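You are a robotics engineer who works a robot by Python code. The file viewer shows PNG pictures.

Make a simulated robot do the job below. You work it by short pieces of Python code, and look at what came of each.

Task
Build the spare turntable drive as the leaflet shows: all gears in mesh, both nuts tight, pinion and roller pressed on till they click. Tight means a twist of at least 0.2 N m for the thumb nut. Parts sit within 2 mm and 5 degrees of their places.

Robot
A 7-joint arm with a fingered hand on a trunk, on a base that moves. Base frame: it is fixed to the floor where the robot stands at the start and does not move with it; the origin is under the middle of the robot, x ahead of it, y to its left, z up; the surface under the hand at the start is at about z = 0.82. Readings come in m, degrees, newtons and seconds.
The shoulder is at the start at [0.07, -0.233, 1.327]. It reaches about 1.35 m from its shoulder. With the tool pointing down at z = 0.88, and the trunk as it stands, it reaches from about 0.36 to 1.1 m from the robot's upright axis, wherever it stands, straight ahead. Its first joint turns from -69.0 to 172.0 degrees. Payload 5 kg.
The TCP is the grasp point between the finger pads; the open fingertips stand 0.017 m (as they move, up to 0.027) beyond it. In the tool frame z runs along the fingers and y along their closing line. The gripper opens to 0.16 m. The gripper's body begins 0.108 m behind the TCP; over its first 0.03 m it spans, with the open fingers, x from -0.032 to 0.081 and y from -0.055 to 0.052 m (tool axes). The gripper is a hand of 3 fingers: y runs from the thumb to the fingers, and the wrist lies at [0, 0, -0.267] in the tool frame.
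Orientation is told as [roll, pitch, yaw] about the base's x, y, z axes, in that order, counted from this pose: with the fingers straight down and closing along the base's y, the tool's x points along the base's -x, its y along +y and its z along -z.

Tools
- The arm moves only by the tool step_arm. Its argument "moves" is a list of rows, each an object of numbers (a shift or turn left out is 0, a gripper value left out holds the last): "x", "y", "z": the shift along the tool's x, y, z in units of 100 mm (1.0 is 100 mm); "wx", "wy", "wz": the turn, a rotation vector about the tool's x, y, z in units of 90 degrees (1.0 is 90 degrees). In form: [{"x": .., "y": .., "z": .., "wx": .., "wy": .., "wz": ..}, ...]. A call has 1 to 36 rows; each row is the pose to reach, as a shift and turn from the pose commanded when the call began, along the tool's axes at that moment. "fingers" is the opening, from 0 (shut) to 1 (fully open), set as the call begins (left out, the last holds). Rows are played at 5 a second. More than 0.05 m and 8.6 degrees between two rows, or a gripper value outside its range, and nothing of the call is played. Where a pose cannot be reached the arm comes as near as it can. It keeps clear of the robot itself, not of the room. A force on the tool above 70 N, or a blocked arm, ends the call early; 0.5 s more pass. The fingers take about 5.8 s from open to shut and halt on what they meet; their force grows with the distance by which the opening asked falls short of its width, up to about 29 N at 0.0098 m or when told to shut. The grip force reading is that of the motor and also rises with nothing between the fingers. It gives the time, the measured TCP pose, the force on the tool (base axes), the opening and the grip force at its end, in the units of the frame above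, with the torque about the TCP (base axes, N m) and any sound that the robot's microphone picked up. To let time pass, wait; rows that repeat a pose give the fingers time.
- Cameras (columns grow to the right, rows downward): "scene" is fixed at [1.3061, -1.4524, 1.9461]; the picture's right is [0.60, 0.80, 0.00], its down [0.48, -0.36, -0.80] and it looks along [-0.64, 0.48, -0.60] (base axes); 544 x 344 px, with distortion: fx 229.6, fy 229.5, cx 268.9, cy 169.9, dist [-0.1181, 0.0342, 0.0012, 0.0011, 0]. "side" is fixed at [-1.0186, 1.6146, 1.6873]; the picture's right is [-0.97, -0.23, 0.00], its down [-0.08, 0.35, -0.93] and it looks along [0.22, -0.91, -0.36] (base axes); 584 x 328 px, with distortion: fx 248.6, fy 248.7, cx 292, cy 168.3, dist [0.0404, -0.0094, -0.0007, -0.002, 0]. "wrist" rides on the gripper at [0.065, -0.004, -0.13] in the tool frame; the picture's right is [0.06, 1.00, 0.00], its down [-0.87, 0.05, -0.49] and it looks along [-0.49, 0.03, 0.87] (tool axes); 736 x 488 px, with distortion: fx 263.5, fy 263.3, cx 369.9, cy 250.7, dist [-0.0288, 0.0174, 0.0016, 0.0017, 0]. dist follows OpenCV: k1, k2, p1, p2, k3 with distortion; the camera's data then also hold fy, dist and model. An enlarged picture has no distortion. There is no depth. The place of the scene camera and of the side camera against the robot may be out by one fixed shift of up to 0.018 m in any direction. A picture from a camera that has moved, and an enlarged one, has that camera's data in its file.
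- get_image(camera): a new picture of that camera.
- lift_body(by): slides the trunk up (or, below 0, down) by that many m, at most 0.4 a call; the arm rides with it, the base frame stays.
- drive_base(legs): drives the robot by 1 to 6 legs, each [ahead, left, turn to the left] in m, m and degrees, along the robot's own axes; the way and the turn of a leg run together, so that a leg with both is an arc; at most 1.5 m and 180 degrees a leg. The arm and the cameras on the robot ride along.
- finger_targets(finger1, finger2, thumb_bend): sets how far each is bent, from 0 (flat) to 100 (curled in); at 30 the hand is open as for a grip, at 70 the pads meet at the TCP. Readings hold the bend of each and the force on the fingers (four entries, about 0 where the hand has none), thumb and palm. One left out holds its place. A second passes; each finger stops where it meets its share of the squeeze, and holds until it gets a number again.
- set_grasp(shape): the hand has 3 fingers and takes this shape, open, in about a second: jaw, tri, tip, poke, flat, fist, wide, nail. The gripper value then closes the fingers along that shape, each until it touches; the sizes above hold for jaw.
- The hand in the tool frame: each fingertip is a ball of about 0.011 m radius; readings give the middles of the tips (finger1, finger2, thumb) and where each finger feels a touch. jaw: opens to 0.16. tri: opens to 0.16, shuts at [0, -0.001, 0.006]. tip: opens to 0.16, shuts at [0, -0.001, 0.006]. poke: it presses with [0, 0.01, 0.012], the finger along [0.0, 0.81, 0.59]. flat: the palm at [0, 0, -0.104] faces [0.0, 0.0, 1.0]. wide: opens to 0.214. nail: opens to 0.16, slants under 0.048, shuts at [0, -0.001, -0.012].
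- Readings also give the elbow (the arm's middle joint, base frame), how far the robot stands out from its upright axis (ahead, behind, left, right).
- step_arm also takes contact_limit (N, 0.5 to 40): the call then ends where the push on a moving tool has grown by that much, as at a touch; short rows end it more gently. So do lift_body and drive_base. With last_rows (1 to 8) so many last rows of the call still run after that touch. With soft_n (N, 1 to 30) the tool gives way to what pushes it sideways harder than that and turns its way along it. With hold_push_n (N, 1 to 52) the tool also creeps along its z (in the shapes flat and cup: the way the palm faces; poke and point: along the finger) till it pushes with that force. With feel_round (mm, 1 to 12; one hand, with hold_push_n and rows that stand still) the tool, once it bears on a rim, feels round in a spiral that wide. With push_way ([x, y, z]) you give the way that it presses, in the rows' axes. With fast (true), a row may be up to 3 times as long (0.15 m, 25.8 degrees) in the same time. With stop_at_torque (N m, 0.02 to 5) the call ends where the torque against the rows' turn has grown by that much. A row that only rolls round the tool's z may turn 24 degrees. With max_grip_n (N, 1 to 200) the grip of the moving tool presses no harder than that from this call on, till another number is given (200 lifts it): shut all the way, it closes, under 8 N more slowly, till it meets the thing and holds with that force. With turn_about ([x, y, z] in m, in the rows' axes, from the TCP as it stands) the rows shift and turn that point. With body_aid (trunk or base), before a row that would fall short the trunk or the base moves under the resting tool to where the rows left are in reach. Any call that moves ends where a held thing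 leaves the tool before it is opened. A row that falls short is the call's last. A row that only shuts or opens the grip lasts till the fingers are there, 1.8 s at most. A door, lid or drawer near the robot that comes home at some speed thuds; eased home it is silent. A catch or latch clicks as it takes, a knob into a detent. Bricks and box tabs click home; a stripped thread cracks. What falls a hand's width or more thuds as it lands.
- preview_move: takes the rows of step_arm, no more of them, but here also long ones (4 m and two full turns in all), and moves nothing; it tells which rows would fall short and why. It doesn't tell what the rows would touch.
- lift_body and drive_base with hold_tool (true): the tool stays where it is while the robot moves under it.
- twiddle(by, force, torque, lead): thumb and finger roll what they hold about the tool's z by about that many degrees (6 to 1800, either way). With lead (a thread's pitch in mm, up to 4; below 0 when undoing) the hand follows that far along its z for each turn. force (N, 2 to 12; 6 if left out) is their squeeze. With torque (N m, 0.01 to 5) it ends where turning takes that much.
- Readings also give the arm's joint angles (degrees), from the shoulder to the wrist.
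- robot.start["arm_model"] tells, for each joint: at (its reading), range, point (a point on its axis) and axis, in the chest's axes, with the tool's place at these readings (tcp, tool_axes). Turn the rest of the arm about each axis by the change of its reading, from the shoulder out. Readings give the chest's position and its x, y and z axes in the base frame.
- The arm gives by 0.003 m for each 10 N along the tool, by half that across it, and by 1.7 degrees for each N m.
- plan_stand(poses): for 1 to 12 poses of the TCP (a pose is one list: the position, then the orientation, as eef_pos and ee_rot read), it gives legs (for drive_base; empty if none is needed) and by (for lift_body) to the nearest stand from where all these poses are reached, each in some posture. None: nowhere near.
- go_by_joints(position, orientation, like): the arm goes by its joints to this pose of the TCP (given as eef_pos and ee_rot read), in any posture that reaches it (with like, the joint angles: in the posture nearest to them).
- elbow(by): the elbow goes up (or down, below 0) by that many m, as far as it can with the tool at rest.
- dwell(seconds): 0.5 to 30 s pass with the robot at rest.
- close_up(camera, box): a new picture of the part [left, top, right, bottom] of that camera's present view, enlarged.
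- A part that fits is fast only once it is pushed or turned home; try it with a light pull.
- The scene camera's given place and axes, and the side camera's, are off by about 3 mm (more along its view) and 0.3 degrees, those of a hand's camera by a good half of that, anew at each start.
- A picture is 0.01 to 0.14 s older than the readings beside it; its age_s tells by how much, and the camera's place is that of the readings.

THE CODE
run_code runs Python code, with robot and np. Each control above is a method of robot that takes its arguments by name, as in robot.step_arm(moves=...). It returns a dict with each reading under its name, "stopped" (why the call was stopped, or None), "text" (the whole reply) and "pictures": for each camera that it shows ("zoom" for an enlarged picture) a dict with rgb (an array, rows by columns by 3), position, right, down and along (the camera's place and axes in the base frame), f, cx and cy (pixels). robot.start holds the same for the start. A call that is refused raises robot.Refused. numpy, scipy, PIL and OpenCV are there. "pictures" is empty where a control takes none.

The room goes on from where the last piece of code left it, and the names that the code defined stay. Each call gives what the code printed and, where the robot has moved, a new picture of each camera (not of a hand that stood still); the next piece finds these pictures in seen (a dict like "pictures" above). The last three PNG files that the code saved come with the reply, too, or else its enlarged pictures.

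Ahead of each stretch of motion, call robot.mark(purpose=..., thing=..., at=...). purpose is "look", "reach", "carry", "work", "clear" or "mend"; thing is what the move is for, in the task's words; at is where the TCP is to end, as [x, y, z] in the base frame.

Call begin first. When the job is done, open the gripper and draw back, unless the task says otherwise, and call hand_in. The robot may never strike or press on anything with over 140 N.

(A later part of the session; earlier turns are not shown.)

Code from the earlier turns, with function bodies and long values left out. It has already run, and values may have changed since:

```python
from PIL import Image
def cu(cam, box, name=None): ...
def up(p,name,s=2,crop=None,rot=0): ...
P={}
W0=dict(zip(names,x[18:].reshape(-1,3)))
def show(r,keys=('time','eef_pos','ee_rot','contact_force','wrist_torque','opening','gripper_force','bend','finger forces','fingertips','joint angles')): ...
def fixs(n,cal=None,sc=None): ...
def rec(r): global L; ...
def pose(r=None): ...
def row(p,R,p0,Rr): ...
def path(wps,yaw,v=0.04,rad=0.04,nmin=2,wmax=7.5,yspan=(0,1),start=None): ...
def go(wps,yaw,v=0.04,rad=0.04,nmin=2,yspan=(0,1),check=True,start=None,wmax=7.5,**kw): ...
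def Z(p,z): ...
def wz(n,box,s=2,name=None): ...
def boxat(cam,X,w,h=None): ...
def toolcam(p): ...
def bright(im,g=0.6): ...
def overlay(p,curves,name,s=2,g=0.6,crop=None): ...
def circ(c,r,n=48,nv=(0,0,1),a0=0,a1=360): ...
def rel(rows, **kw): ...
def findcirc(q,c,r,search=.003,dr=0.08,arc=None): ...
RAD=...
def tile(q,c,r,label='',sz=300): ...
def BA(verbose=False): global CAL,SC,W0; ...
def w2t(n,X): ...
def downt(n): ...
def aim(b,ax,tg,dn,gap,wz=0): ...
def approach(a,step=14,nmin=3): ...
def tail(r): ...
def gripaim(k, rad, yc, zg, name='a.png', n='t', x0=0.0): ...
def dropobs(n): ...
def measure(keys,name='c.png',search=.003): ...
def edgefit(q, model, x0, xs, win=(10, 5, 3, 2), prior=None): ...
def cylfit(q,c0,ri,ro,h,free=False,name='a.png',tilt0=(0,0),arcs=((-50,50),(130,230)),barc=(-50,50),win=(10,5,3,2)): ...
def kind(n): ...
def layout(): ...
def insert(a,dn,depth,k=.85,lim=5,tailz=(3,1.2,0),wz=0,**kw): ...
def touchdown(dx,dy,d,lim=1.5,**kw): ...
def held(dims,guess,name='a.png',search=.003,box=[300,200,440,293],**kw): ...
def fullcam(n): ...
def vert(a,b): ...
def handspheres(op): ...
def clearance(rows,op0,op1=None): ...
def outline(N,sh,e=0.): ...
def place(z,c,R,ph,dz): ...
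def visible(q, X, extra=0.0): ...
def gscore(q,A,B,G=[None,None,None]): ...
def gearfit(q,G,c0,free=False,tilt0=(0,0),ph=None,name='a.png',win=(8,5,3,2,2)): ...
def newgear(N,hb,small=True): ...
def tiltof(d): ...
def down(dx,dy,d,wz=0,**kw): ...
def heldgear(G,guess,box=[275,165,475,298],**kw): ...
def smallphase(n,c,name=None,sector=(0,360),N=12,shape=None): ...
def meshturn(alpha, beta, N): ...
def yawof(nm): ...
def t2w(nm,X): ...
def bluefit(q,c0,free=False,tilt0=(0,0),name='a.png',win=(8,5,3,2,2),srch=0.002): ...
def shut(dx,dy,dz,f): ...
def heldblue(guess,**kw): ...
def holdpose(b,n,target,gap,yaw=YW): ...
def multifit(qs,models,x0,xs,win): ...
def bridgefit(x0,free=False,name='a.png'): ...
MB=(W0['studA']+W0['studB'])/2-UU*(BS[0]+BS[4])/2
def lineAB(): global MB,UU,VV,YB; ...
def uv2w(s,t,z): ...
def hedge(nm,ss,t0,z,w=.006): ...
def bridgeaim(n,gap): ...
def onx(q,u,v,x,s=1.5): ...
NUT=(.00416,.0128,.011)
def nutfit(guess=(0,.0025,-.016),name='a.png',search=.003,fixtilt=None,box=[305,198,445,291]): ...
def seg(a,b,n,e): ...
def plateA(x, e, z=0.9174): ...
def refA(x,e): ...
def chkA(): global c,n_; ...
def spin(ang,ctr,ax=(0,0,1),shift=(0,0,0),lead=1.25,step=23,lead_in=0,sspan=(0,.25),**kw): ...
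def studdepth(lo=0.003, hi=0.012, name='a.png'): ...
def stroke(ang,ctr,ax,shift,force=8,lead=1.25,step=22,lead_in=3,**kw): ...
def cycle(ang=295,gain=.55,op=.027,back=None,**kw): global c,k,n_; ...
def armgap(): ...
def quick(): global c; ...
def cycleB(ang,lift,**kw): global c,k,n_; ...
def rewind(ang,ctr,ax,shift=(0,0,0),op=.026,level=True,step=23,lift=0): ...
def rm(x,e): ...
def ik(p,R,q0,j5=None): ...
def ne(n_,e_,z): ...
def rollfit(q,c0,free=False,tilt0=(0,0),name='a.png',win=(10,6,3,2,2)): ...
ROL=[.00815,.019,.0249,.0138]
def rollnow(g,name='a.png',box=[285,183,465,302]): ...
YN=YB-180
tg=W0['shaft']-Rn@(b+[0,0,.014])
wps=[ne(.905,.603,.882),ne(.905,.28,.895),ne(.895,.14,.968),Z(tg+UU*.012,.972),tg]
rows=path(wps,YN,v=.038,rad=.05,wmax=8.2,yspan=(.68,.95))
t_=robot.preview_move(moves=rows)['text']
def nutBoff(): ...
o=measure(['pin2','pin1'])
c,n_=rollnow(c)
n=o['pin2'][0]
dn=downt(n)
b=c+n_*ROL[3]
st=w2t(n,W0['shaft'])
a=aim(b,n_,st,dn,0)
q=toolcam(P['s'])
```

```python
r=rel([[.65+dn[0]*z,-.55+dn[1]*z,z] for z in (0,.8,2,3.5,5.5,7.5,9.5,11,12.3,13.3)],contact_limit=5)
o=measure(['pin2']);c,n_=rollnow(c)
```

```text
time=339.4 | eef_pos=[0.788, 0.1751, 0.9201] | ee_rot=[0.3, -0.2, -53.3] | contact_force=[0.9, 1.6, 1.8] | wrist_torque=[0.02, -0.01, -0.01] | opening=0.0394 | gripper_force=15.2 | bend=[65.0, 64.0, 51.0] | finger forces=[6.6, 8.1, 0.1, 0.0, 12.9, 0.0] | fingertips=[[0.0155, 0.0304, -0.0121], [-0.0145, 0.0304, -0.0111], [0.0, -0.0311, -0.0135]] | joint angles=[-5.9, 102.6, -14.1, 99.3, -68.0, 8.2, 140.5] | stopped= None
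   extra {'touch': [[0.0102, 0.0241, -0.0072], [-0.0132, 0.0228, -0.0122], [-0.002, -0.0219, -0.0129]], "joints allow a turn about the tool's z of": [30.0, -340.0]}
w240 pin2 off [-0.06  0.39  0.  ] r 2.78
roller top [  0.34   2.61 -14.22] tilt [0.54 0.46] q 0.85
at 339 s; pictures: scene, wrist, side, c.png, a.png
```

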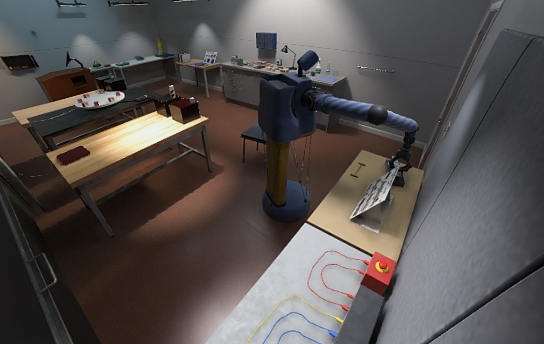

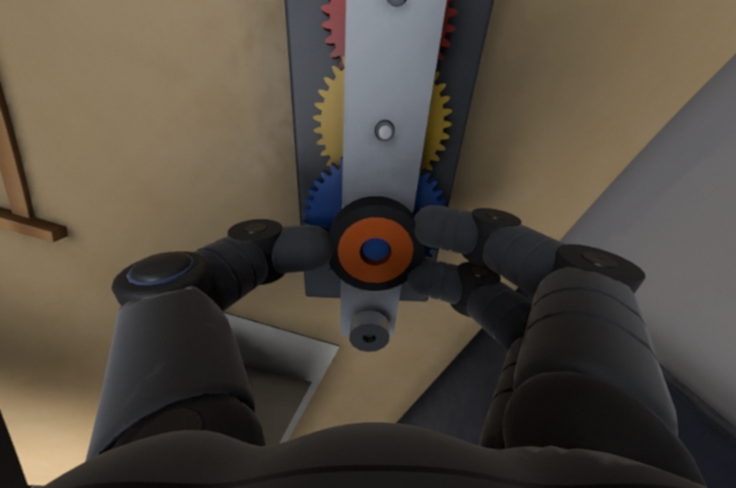

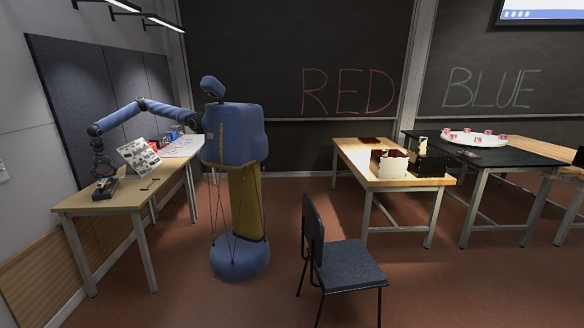

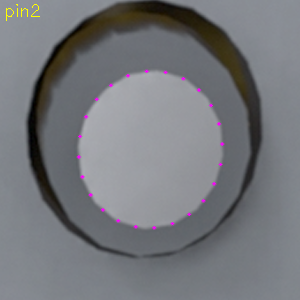

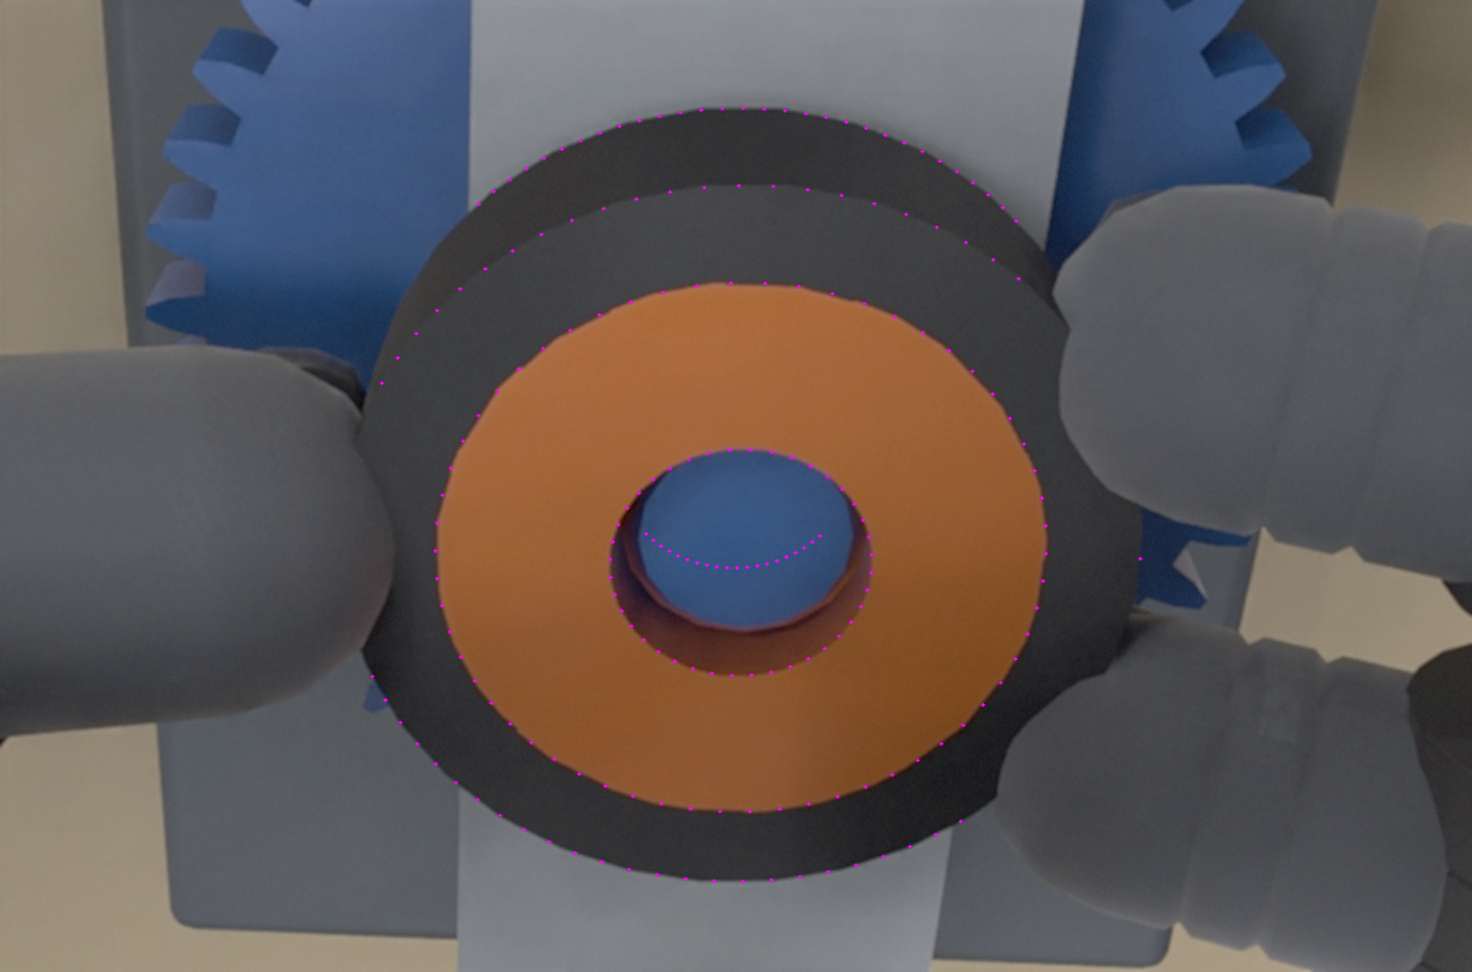

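```python
def shaftdepth(name='b.png'):
    wz('s',[312,205,435,287]);q=toolcam(P['s']);d=downt('s');h,_=findcirc(q,c,ROL[0],.0006,dr=.015)
    ds=np.arange(0,.007,.00005);sc=[gscore(q,circ(h+d*k,.0067,30,d,125,235),circ(h+d*k,.0067,30,d,126,236)) for k in ds];k=ds[int(np.argmax(sc))]
    if name: overlay(q,[circ(h,ROL[0]),circ(h+d*k,.0067,20,d,100,260)],name,crop=(400,200,1100,850))
    print('shaft under roller top',round(k*1000,2));return k
shaftdepth(None)
robot.mark(purpose='work',thing='roller',at=[float(tg[0]),float(tg[1]),.919])
r=rel([[0+dn[0]*z,.3+dn[1]*z,z] for z in (.5,1.5,2.5,3.5,4.5,5.3)],contact_limit=20,fingers=0,max_grip_n=22)
print('heard',r.get('heard'));c,n_=rollnow(c);shaftdepth()
```

```text
shaft under roller top 3.2
time=340.9 | eef_pos=[0.7889, 0.1751, 0.9181] | ee_rot=[0.3, -0.1, -53.3] | contact_force=[0.0, -0.6, 11.6] | wrist_torque=[-0.06, 0.07, -0.01] | opening=0.0397 | gripper_force=21.6 | bend=[65.0, 65.0, 51.0] | finger forces=[9.7, 12.3, 0.0, 0.1, 21.9, 0.1] | fingertips=[[0.0155, 0.0304, -0.0121], [-0.0144, 0.0303, -0.0137], [0.0, -0.0311, -0.0135]] | joint angles=[-6.8, 102.2, -13.1, 99.0, -68.2, 8.0, 140.3] | stopped= None
   extra {'touch': [[0.0111, 0.0228, -0.012], [-0.0134, 0.023, -0.0113], [-0.0031, -0.0222, -0.0108]], "joints allow a turn about the tool's z of": [30.0, -340.0], 'heard': 'snap'}
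heard snap
roller top [  0.23   2.45 -15.06] tilt [-0.04 -0.  ] q 0.87
shaft under roller top 1.7
at 341 s; pictures: scene, wrist, side, a.png, b.png
```

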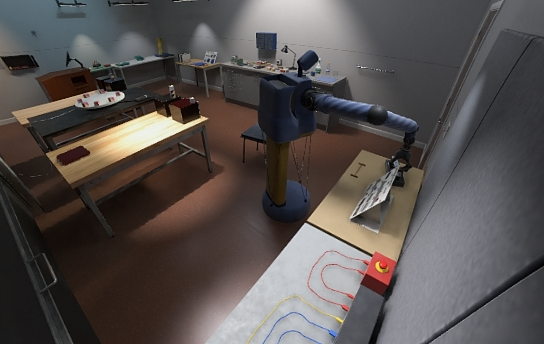

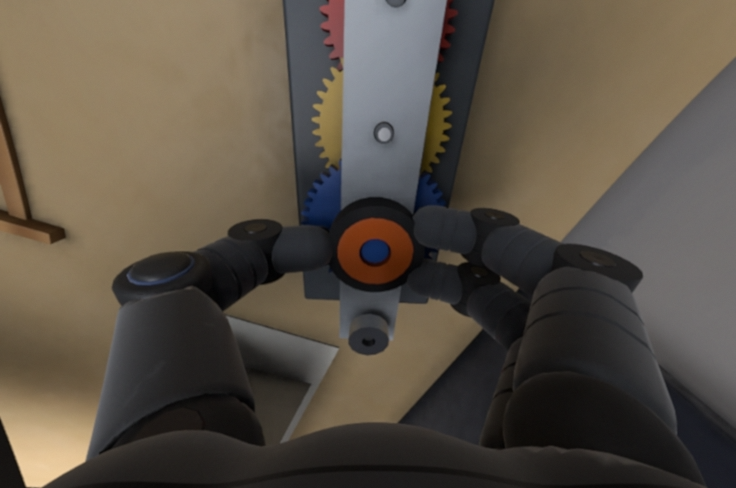

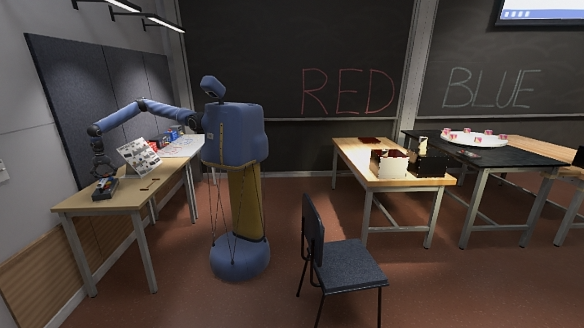

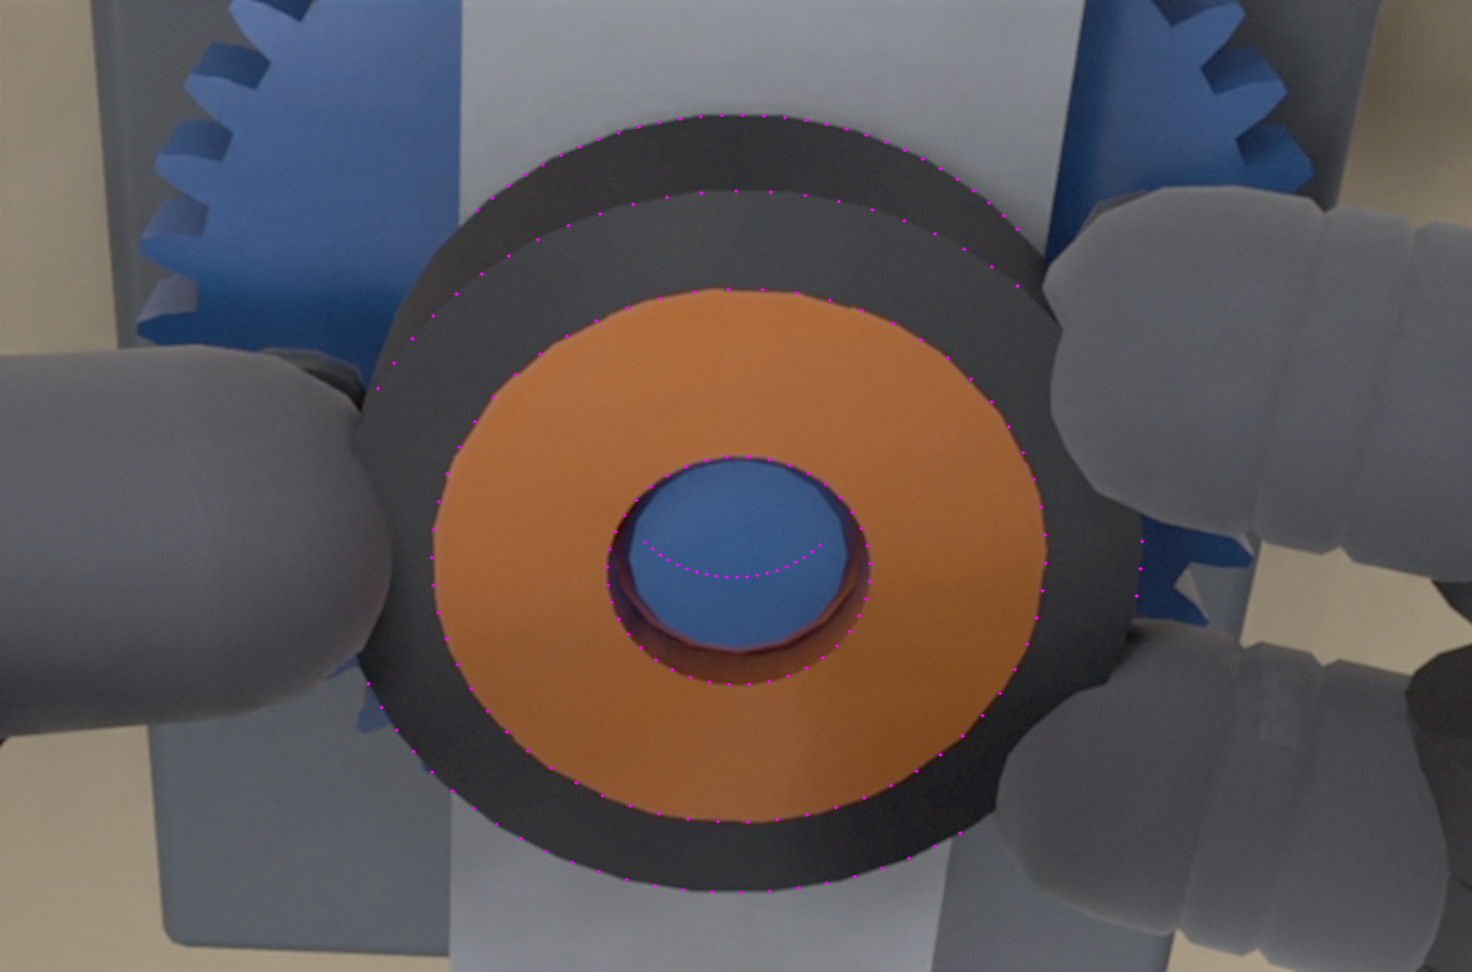

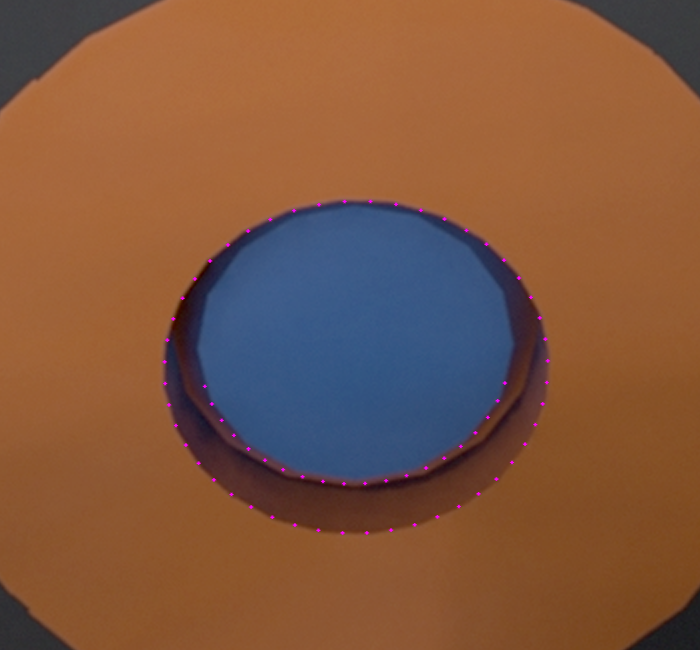

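```python
r=rel([[dn[0]*z,dn[1]*z,z] for z in (-2,-4,-5.2,-6)])
print('heard',r.get('heard'));c,n_=rollnow(c,name=None);shaftdepth();o=measure(['pin2']);nutBoff();print(t2w('t',c))
```

```text
time=342.0 | eef_pos=[0.7881, 0.1765, 0.9193] | ee_rot=[0.3, -0.2, -53.3] | contact_force=[2.4, 1.8, -1.6] | wrist_torque=[0.02, -0.02, 0.01] | opening=0.0388 | gripper_force=21.7 | bend=[65.0, 65.0, 51.0] | finger forces=[11.6, 11.0, 0.1, 0.0, 17.3, 0.1] | fingertips=[[0.0146, 0.0294, -0.0122], [-0.0144, 0.0303, -0.0137], [-0.0005, -0.0312, -0.0125]] | joint angles=[-6.0, 102.5, -13.9, 99.3, -68.2, 8.2, 140.5] | stopped= None
   extra {'touch': [[0.011, 0.0236, -0.01], [-0.0131, 0.0228, -0.0118], [-0.002, -0.0224, -0.0137]], "joints allow a turn about the tool's z of": [30.0, -340.0]}
heard None
roller top [  0.23   2.18 -14.33] tilt [-1.22  0.34] q 0.84
shaft under roller top 1.8
w241 pin2 off [-0.25 -0.27  0.  ] r 2.81
nutB off [ 0.34 -1.24  0.  ] 0.004323456863747907
[0.7894 0.1768 0.9351]
at 342 s; pictures: scene, wrist, side, b.png, c.png
```

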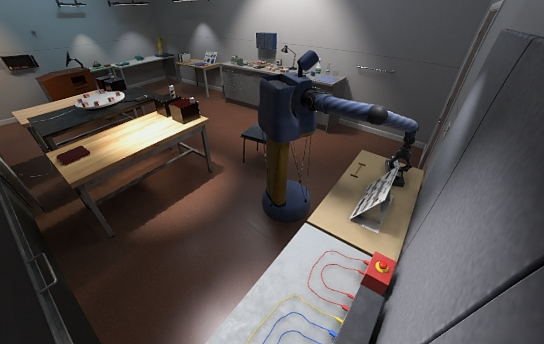

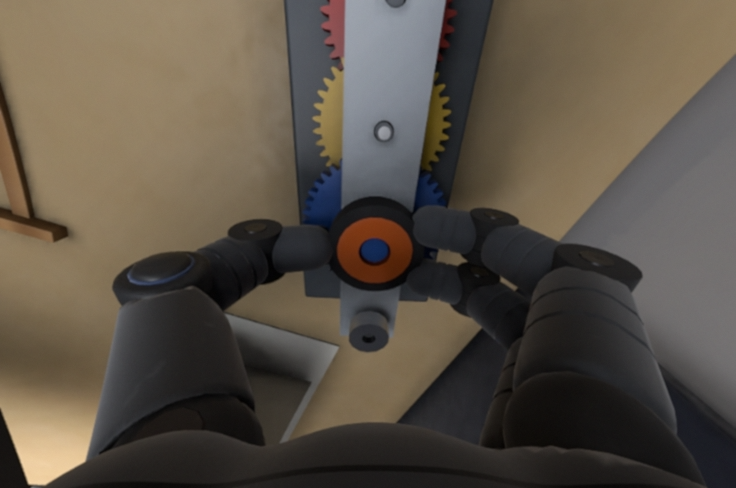

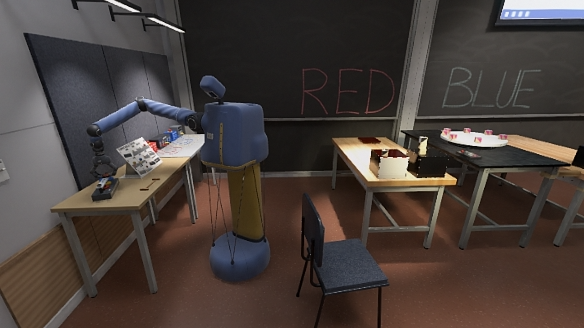

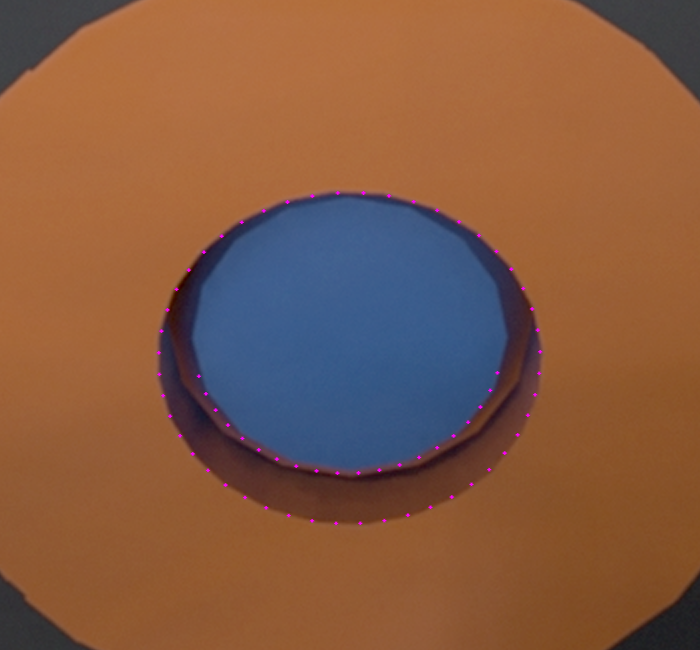

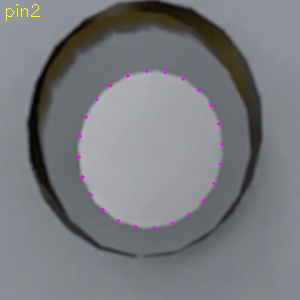

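```python
r=rel([[0,.5,1],[0,.5,1.9]])
end=[.695,.075,1.0]
robot.mark(purpose='clear',thing='roller',at=end)
p0,Rr=pose()
rows=[row(p0,Rr,p0,Rr)]*3+path([Z(p0,.985),end],Rr,v=.03,rad=.04);clearance(rows,.04,.056)
r=rec(robot.step_arm(moves=rows,fingers=.056/.16));show(r)
```

```text
time=342.7 | eef_pos=[0.7887, 0.1743, 0.9189] | ee_rot=[0.3, -0.1, -53.2] | contact_force=[-1.9, -1.0, 0.0] | wrist_torque=[-0.04, 0.08, 0.02] | opening=0.0388 | gripper_force=22.1 | bend=[65.0, 65.0, 51.0] | finger forces=[11.8, 9.9, 0.0, 0.0, 20.3, 0.0] | fingertips=[[0.0146, 0.0294, -0.0122], [-0.0144, 0.0303, -0.0137], [-0.0005, -0.0312, -0.0125]] | joint angles=[-6.4, 102.3, -13.4, 99.0, -68.3, 8.1, 140.2] | stopped= None
   extra {'touch': [[0.0111, 0.0222, -0.0104], [-0.0133, 0.0225, -0.0117], [-0.0015, -0.0224, -0.0129]], "joints allow a turn about the tool's z of": [30.0, -340.0]}
leaf [146, 146, 146, 146, 145, 143, 136, 131, 130, 130, 124, 121] 
wall [116, 116, 115, 114, 113, 118, 137, 163, 188, 210, 225, 232] 
pins [18, 21, 23, 29, 39, 57, 67, 72, 81, 92, 101, 106] 
arm 172 q end [ 20. 116. -41. 119. -61.  12. 148.]
time=346.4 | eef_pos=[0.6945, 0.0767, 0.9991] | ee_rot=[0.4, -0.2, -53.3] | contact_force=[-0.4, 0.0, 0.1] | wrist_torque=[0.02, 0.0, 0.02] | opening=0.0559 | gripper_force=0.1 | bend=[58.0, 58.0, 42.0] | finger forces=[0.0, 0.1, 0.0, 0.1, 0.0, 0.0] | fingertips=[[0.0154, 0.04, -0.0055], [-0.0147, 0.0389, -0.0053], [-0.0004, -0.04, -0.0069]] | joint angles=[18.6, 117.4, -40.8, 120.0, -60.1, 11.9, 149.7] | stopped= None
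   extra {"joints allow a turn about the tool's z of": [20.0, -330.0]}
at 346 s; pictures: scene, wrist, side
```

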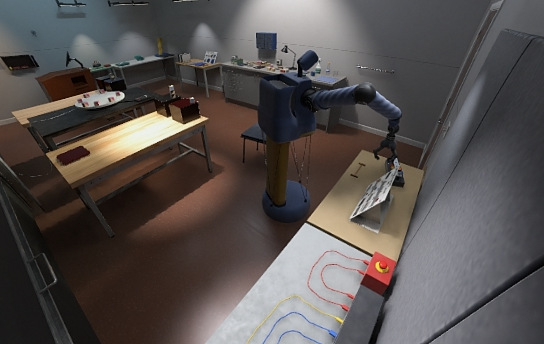

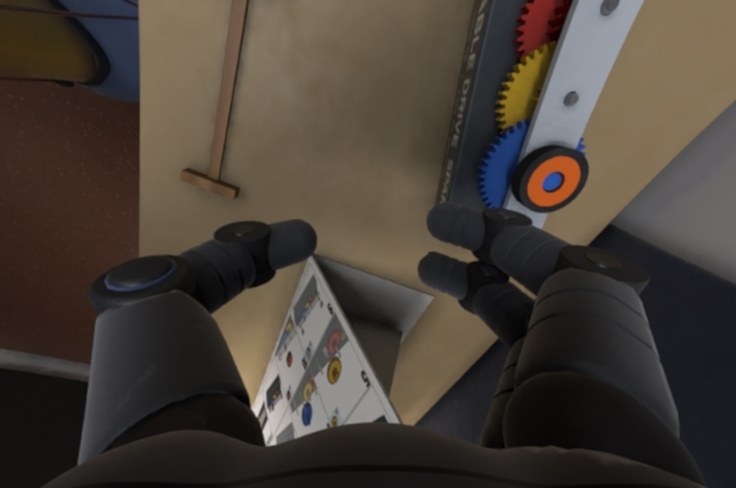

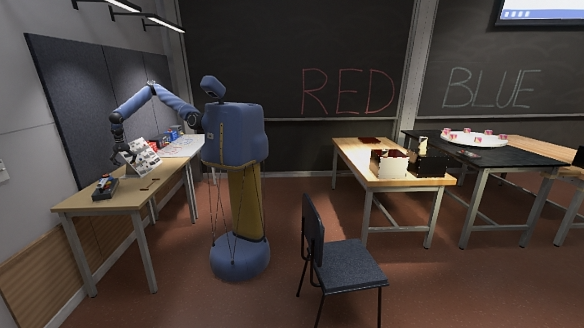

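```python
o=measure(['pin2','shaft'],name='c.png')
wz('z',[455,75,665,214],s=1);q=fixs('z')
p2=findcirc(q,W0['pin2'],RAD['pin2'])[0]-W0['pin2']
X=Z(W0['pin3'],.933);cc,rr=findcirc(q,X,ROL[1],.003,dr=.03);print('roller off (vs pin2)',((cc-X-p2)*1000).round(2),rr)
overlay(q,[circ(X+p2,ROL[1]),circ(Z(W0['pin3'],.9035)+p2,.044,30,a0=150,a1=260)],'a.png')
p=cu('side',boxat('side',Z(MB,.9),80));im=p['rgb'];H,W=im.shape[:2];up(im[H//2-120:H//2+130,W//2-160:W//2+160],'b.png',4)
```

```text
w242 pin2 off [ 1.18 -0.05  0.  ] r 2.78
w243 shaft off [ 1.8 -0.1  0. ] r 6.79
roller off (vs pin2) [0.42 0.09 0.  ] 0.019094565799009075
at 346 s; pictures: c.png, a.png, b.png
```

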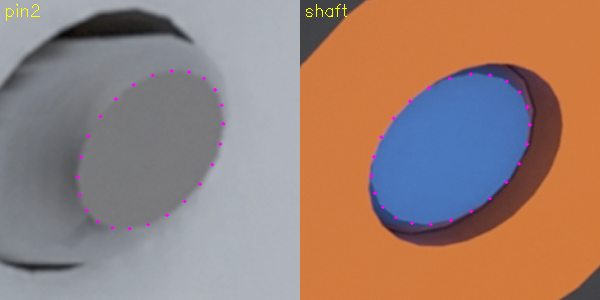

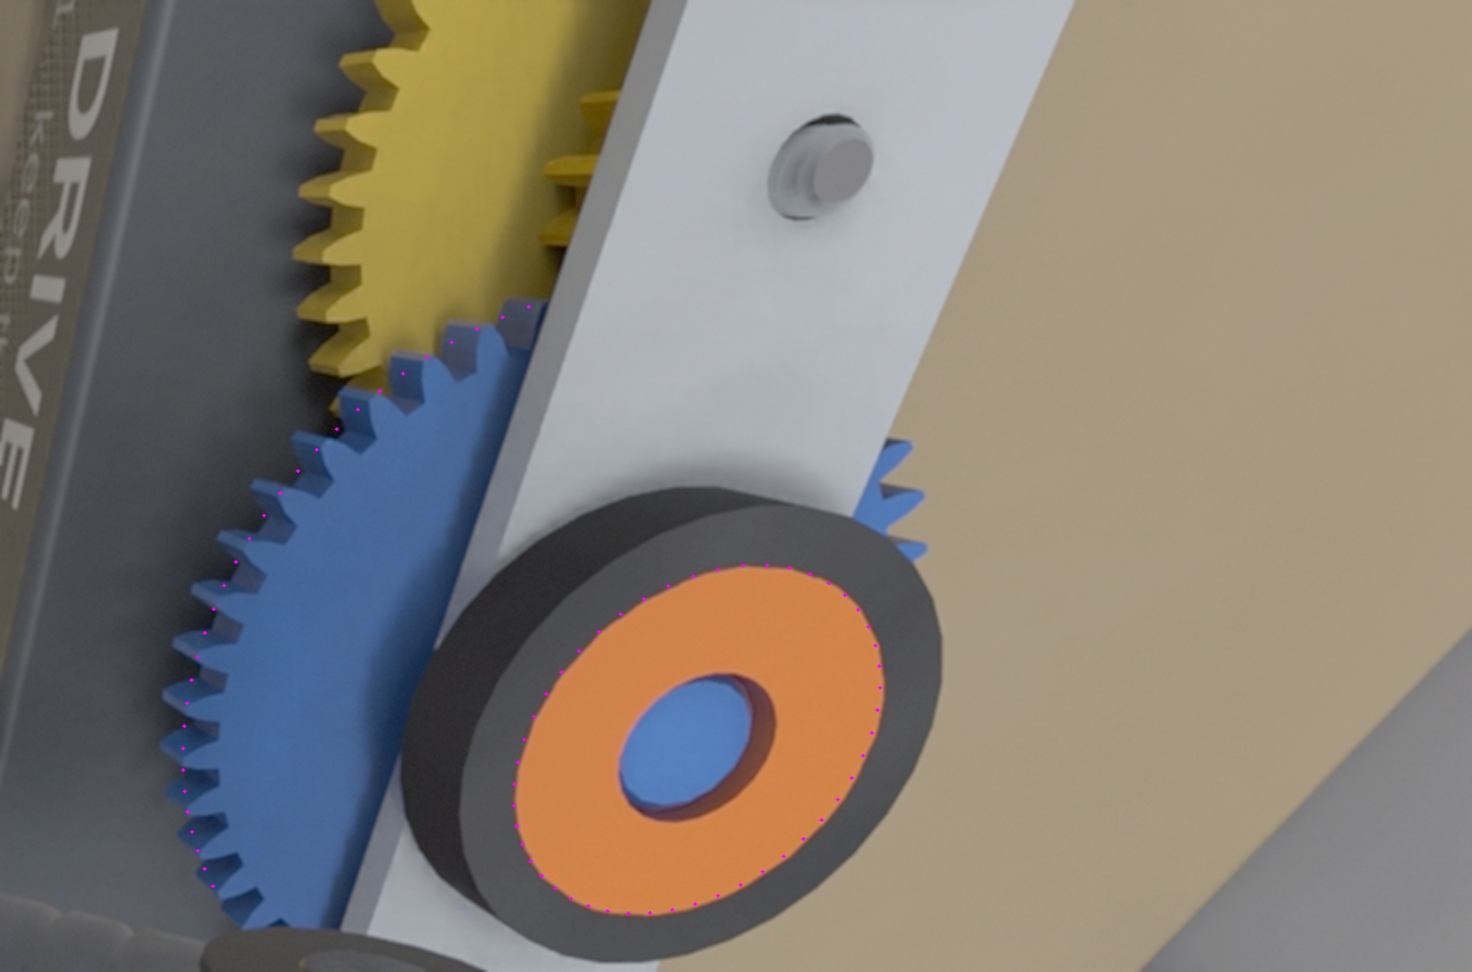

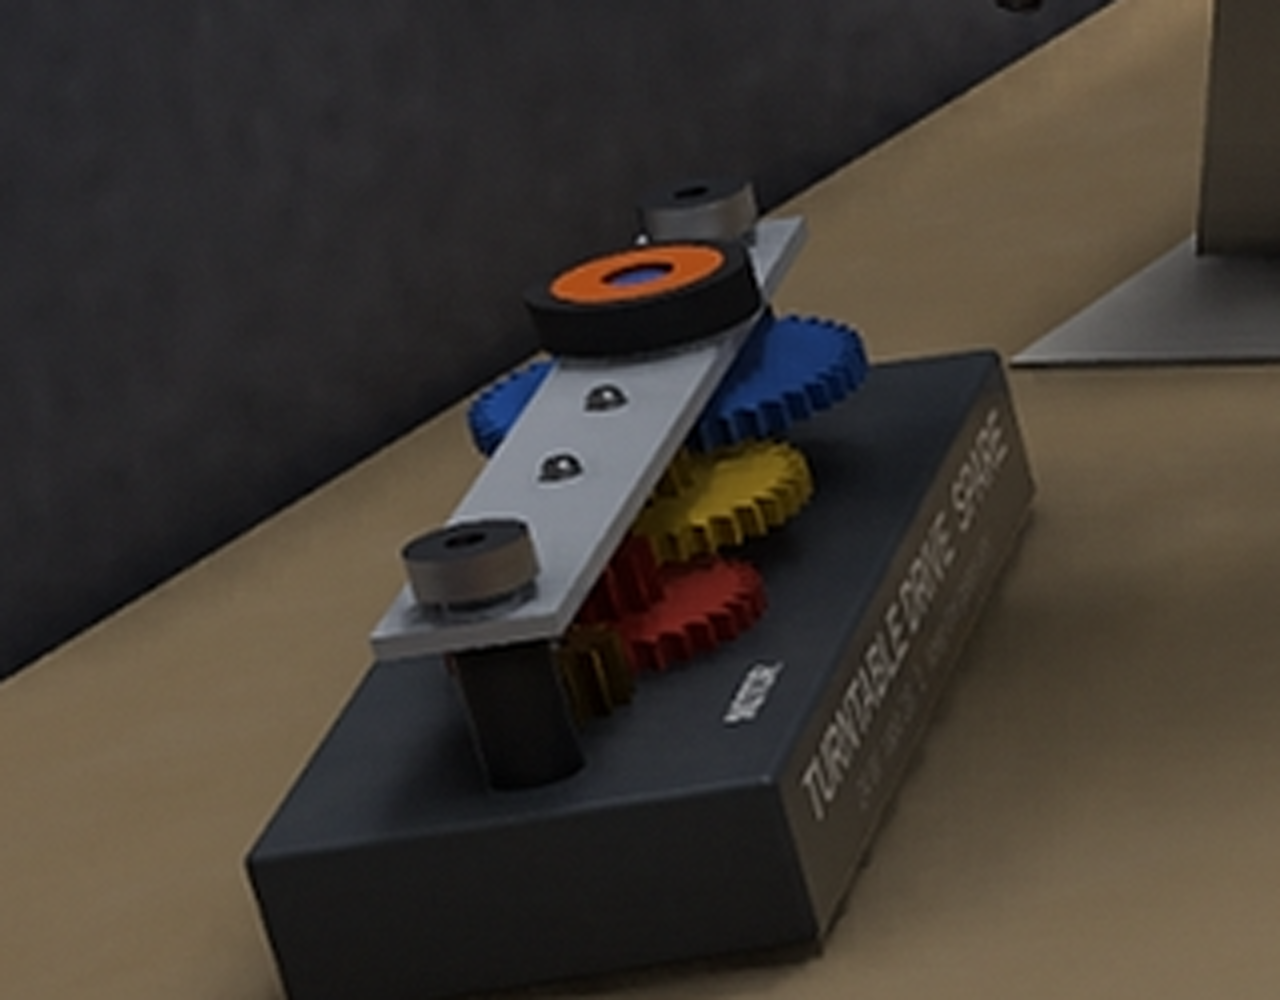

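Request:
hand_in()

```text
Handed in.
```

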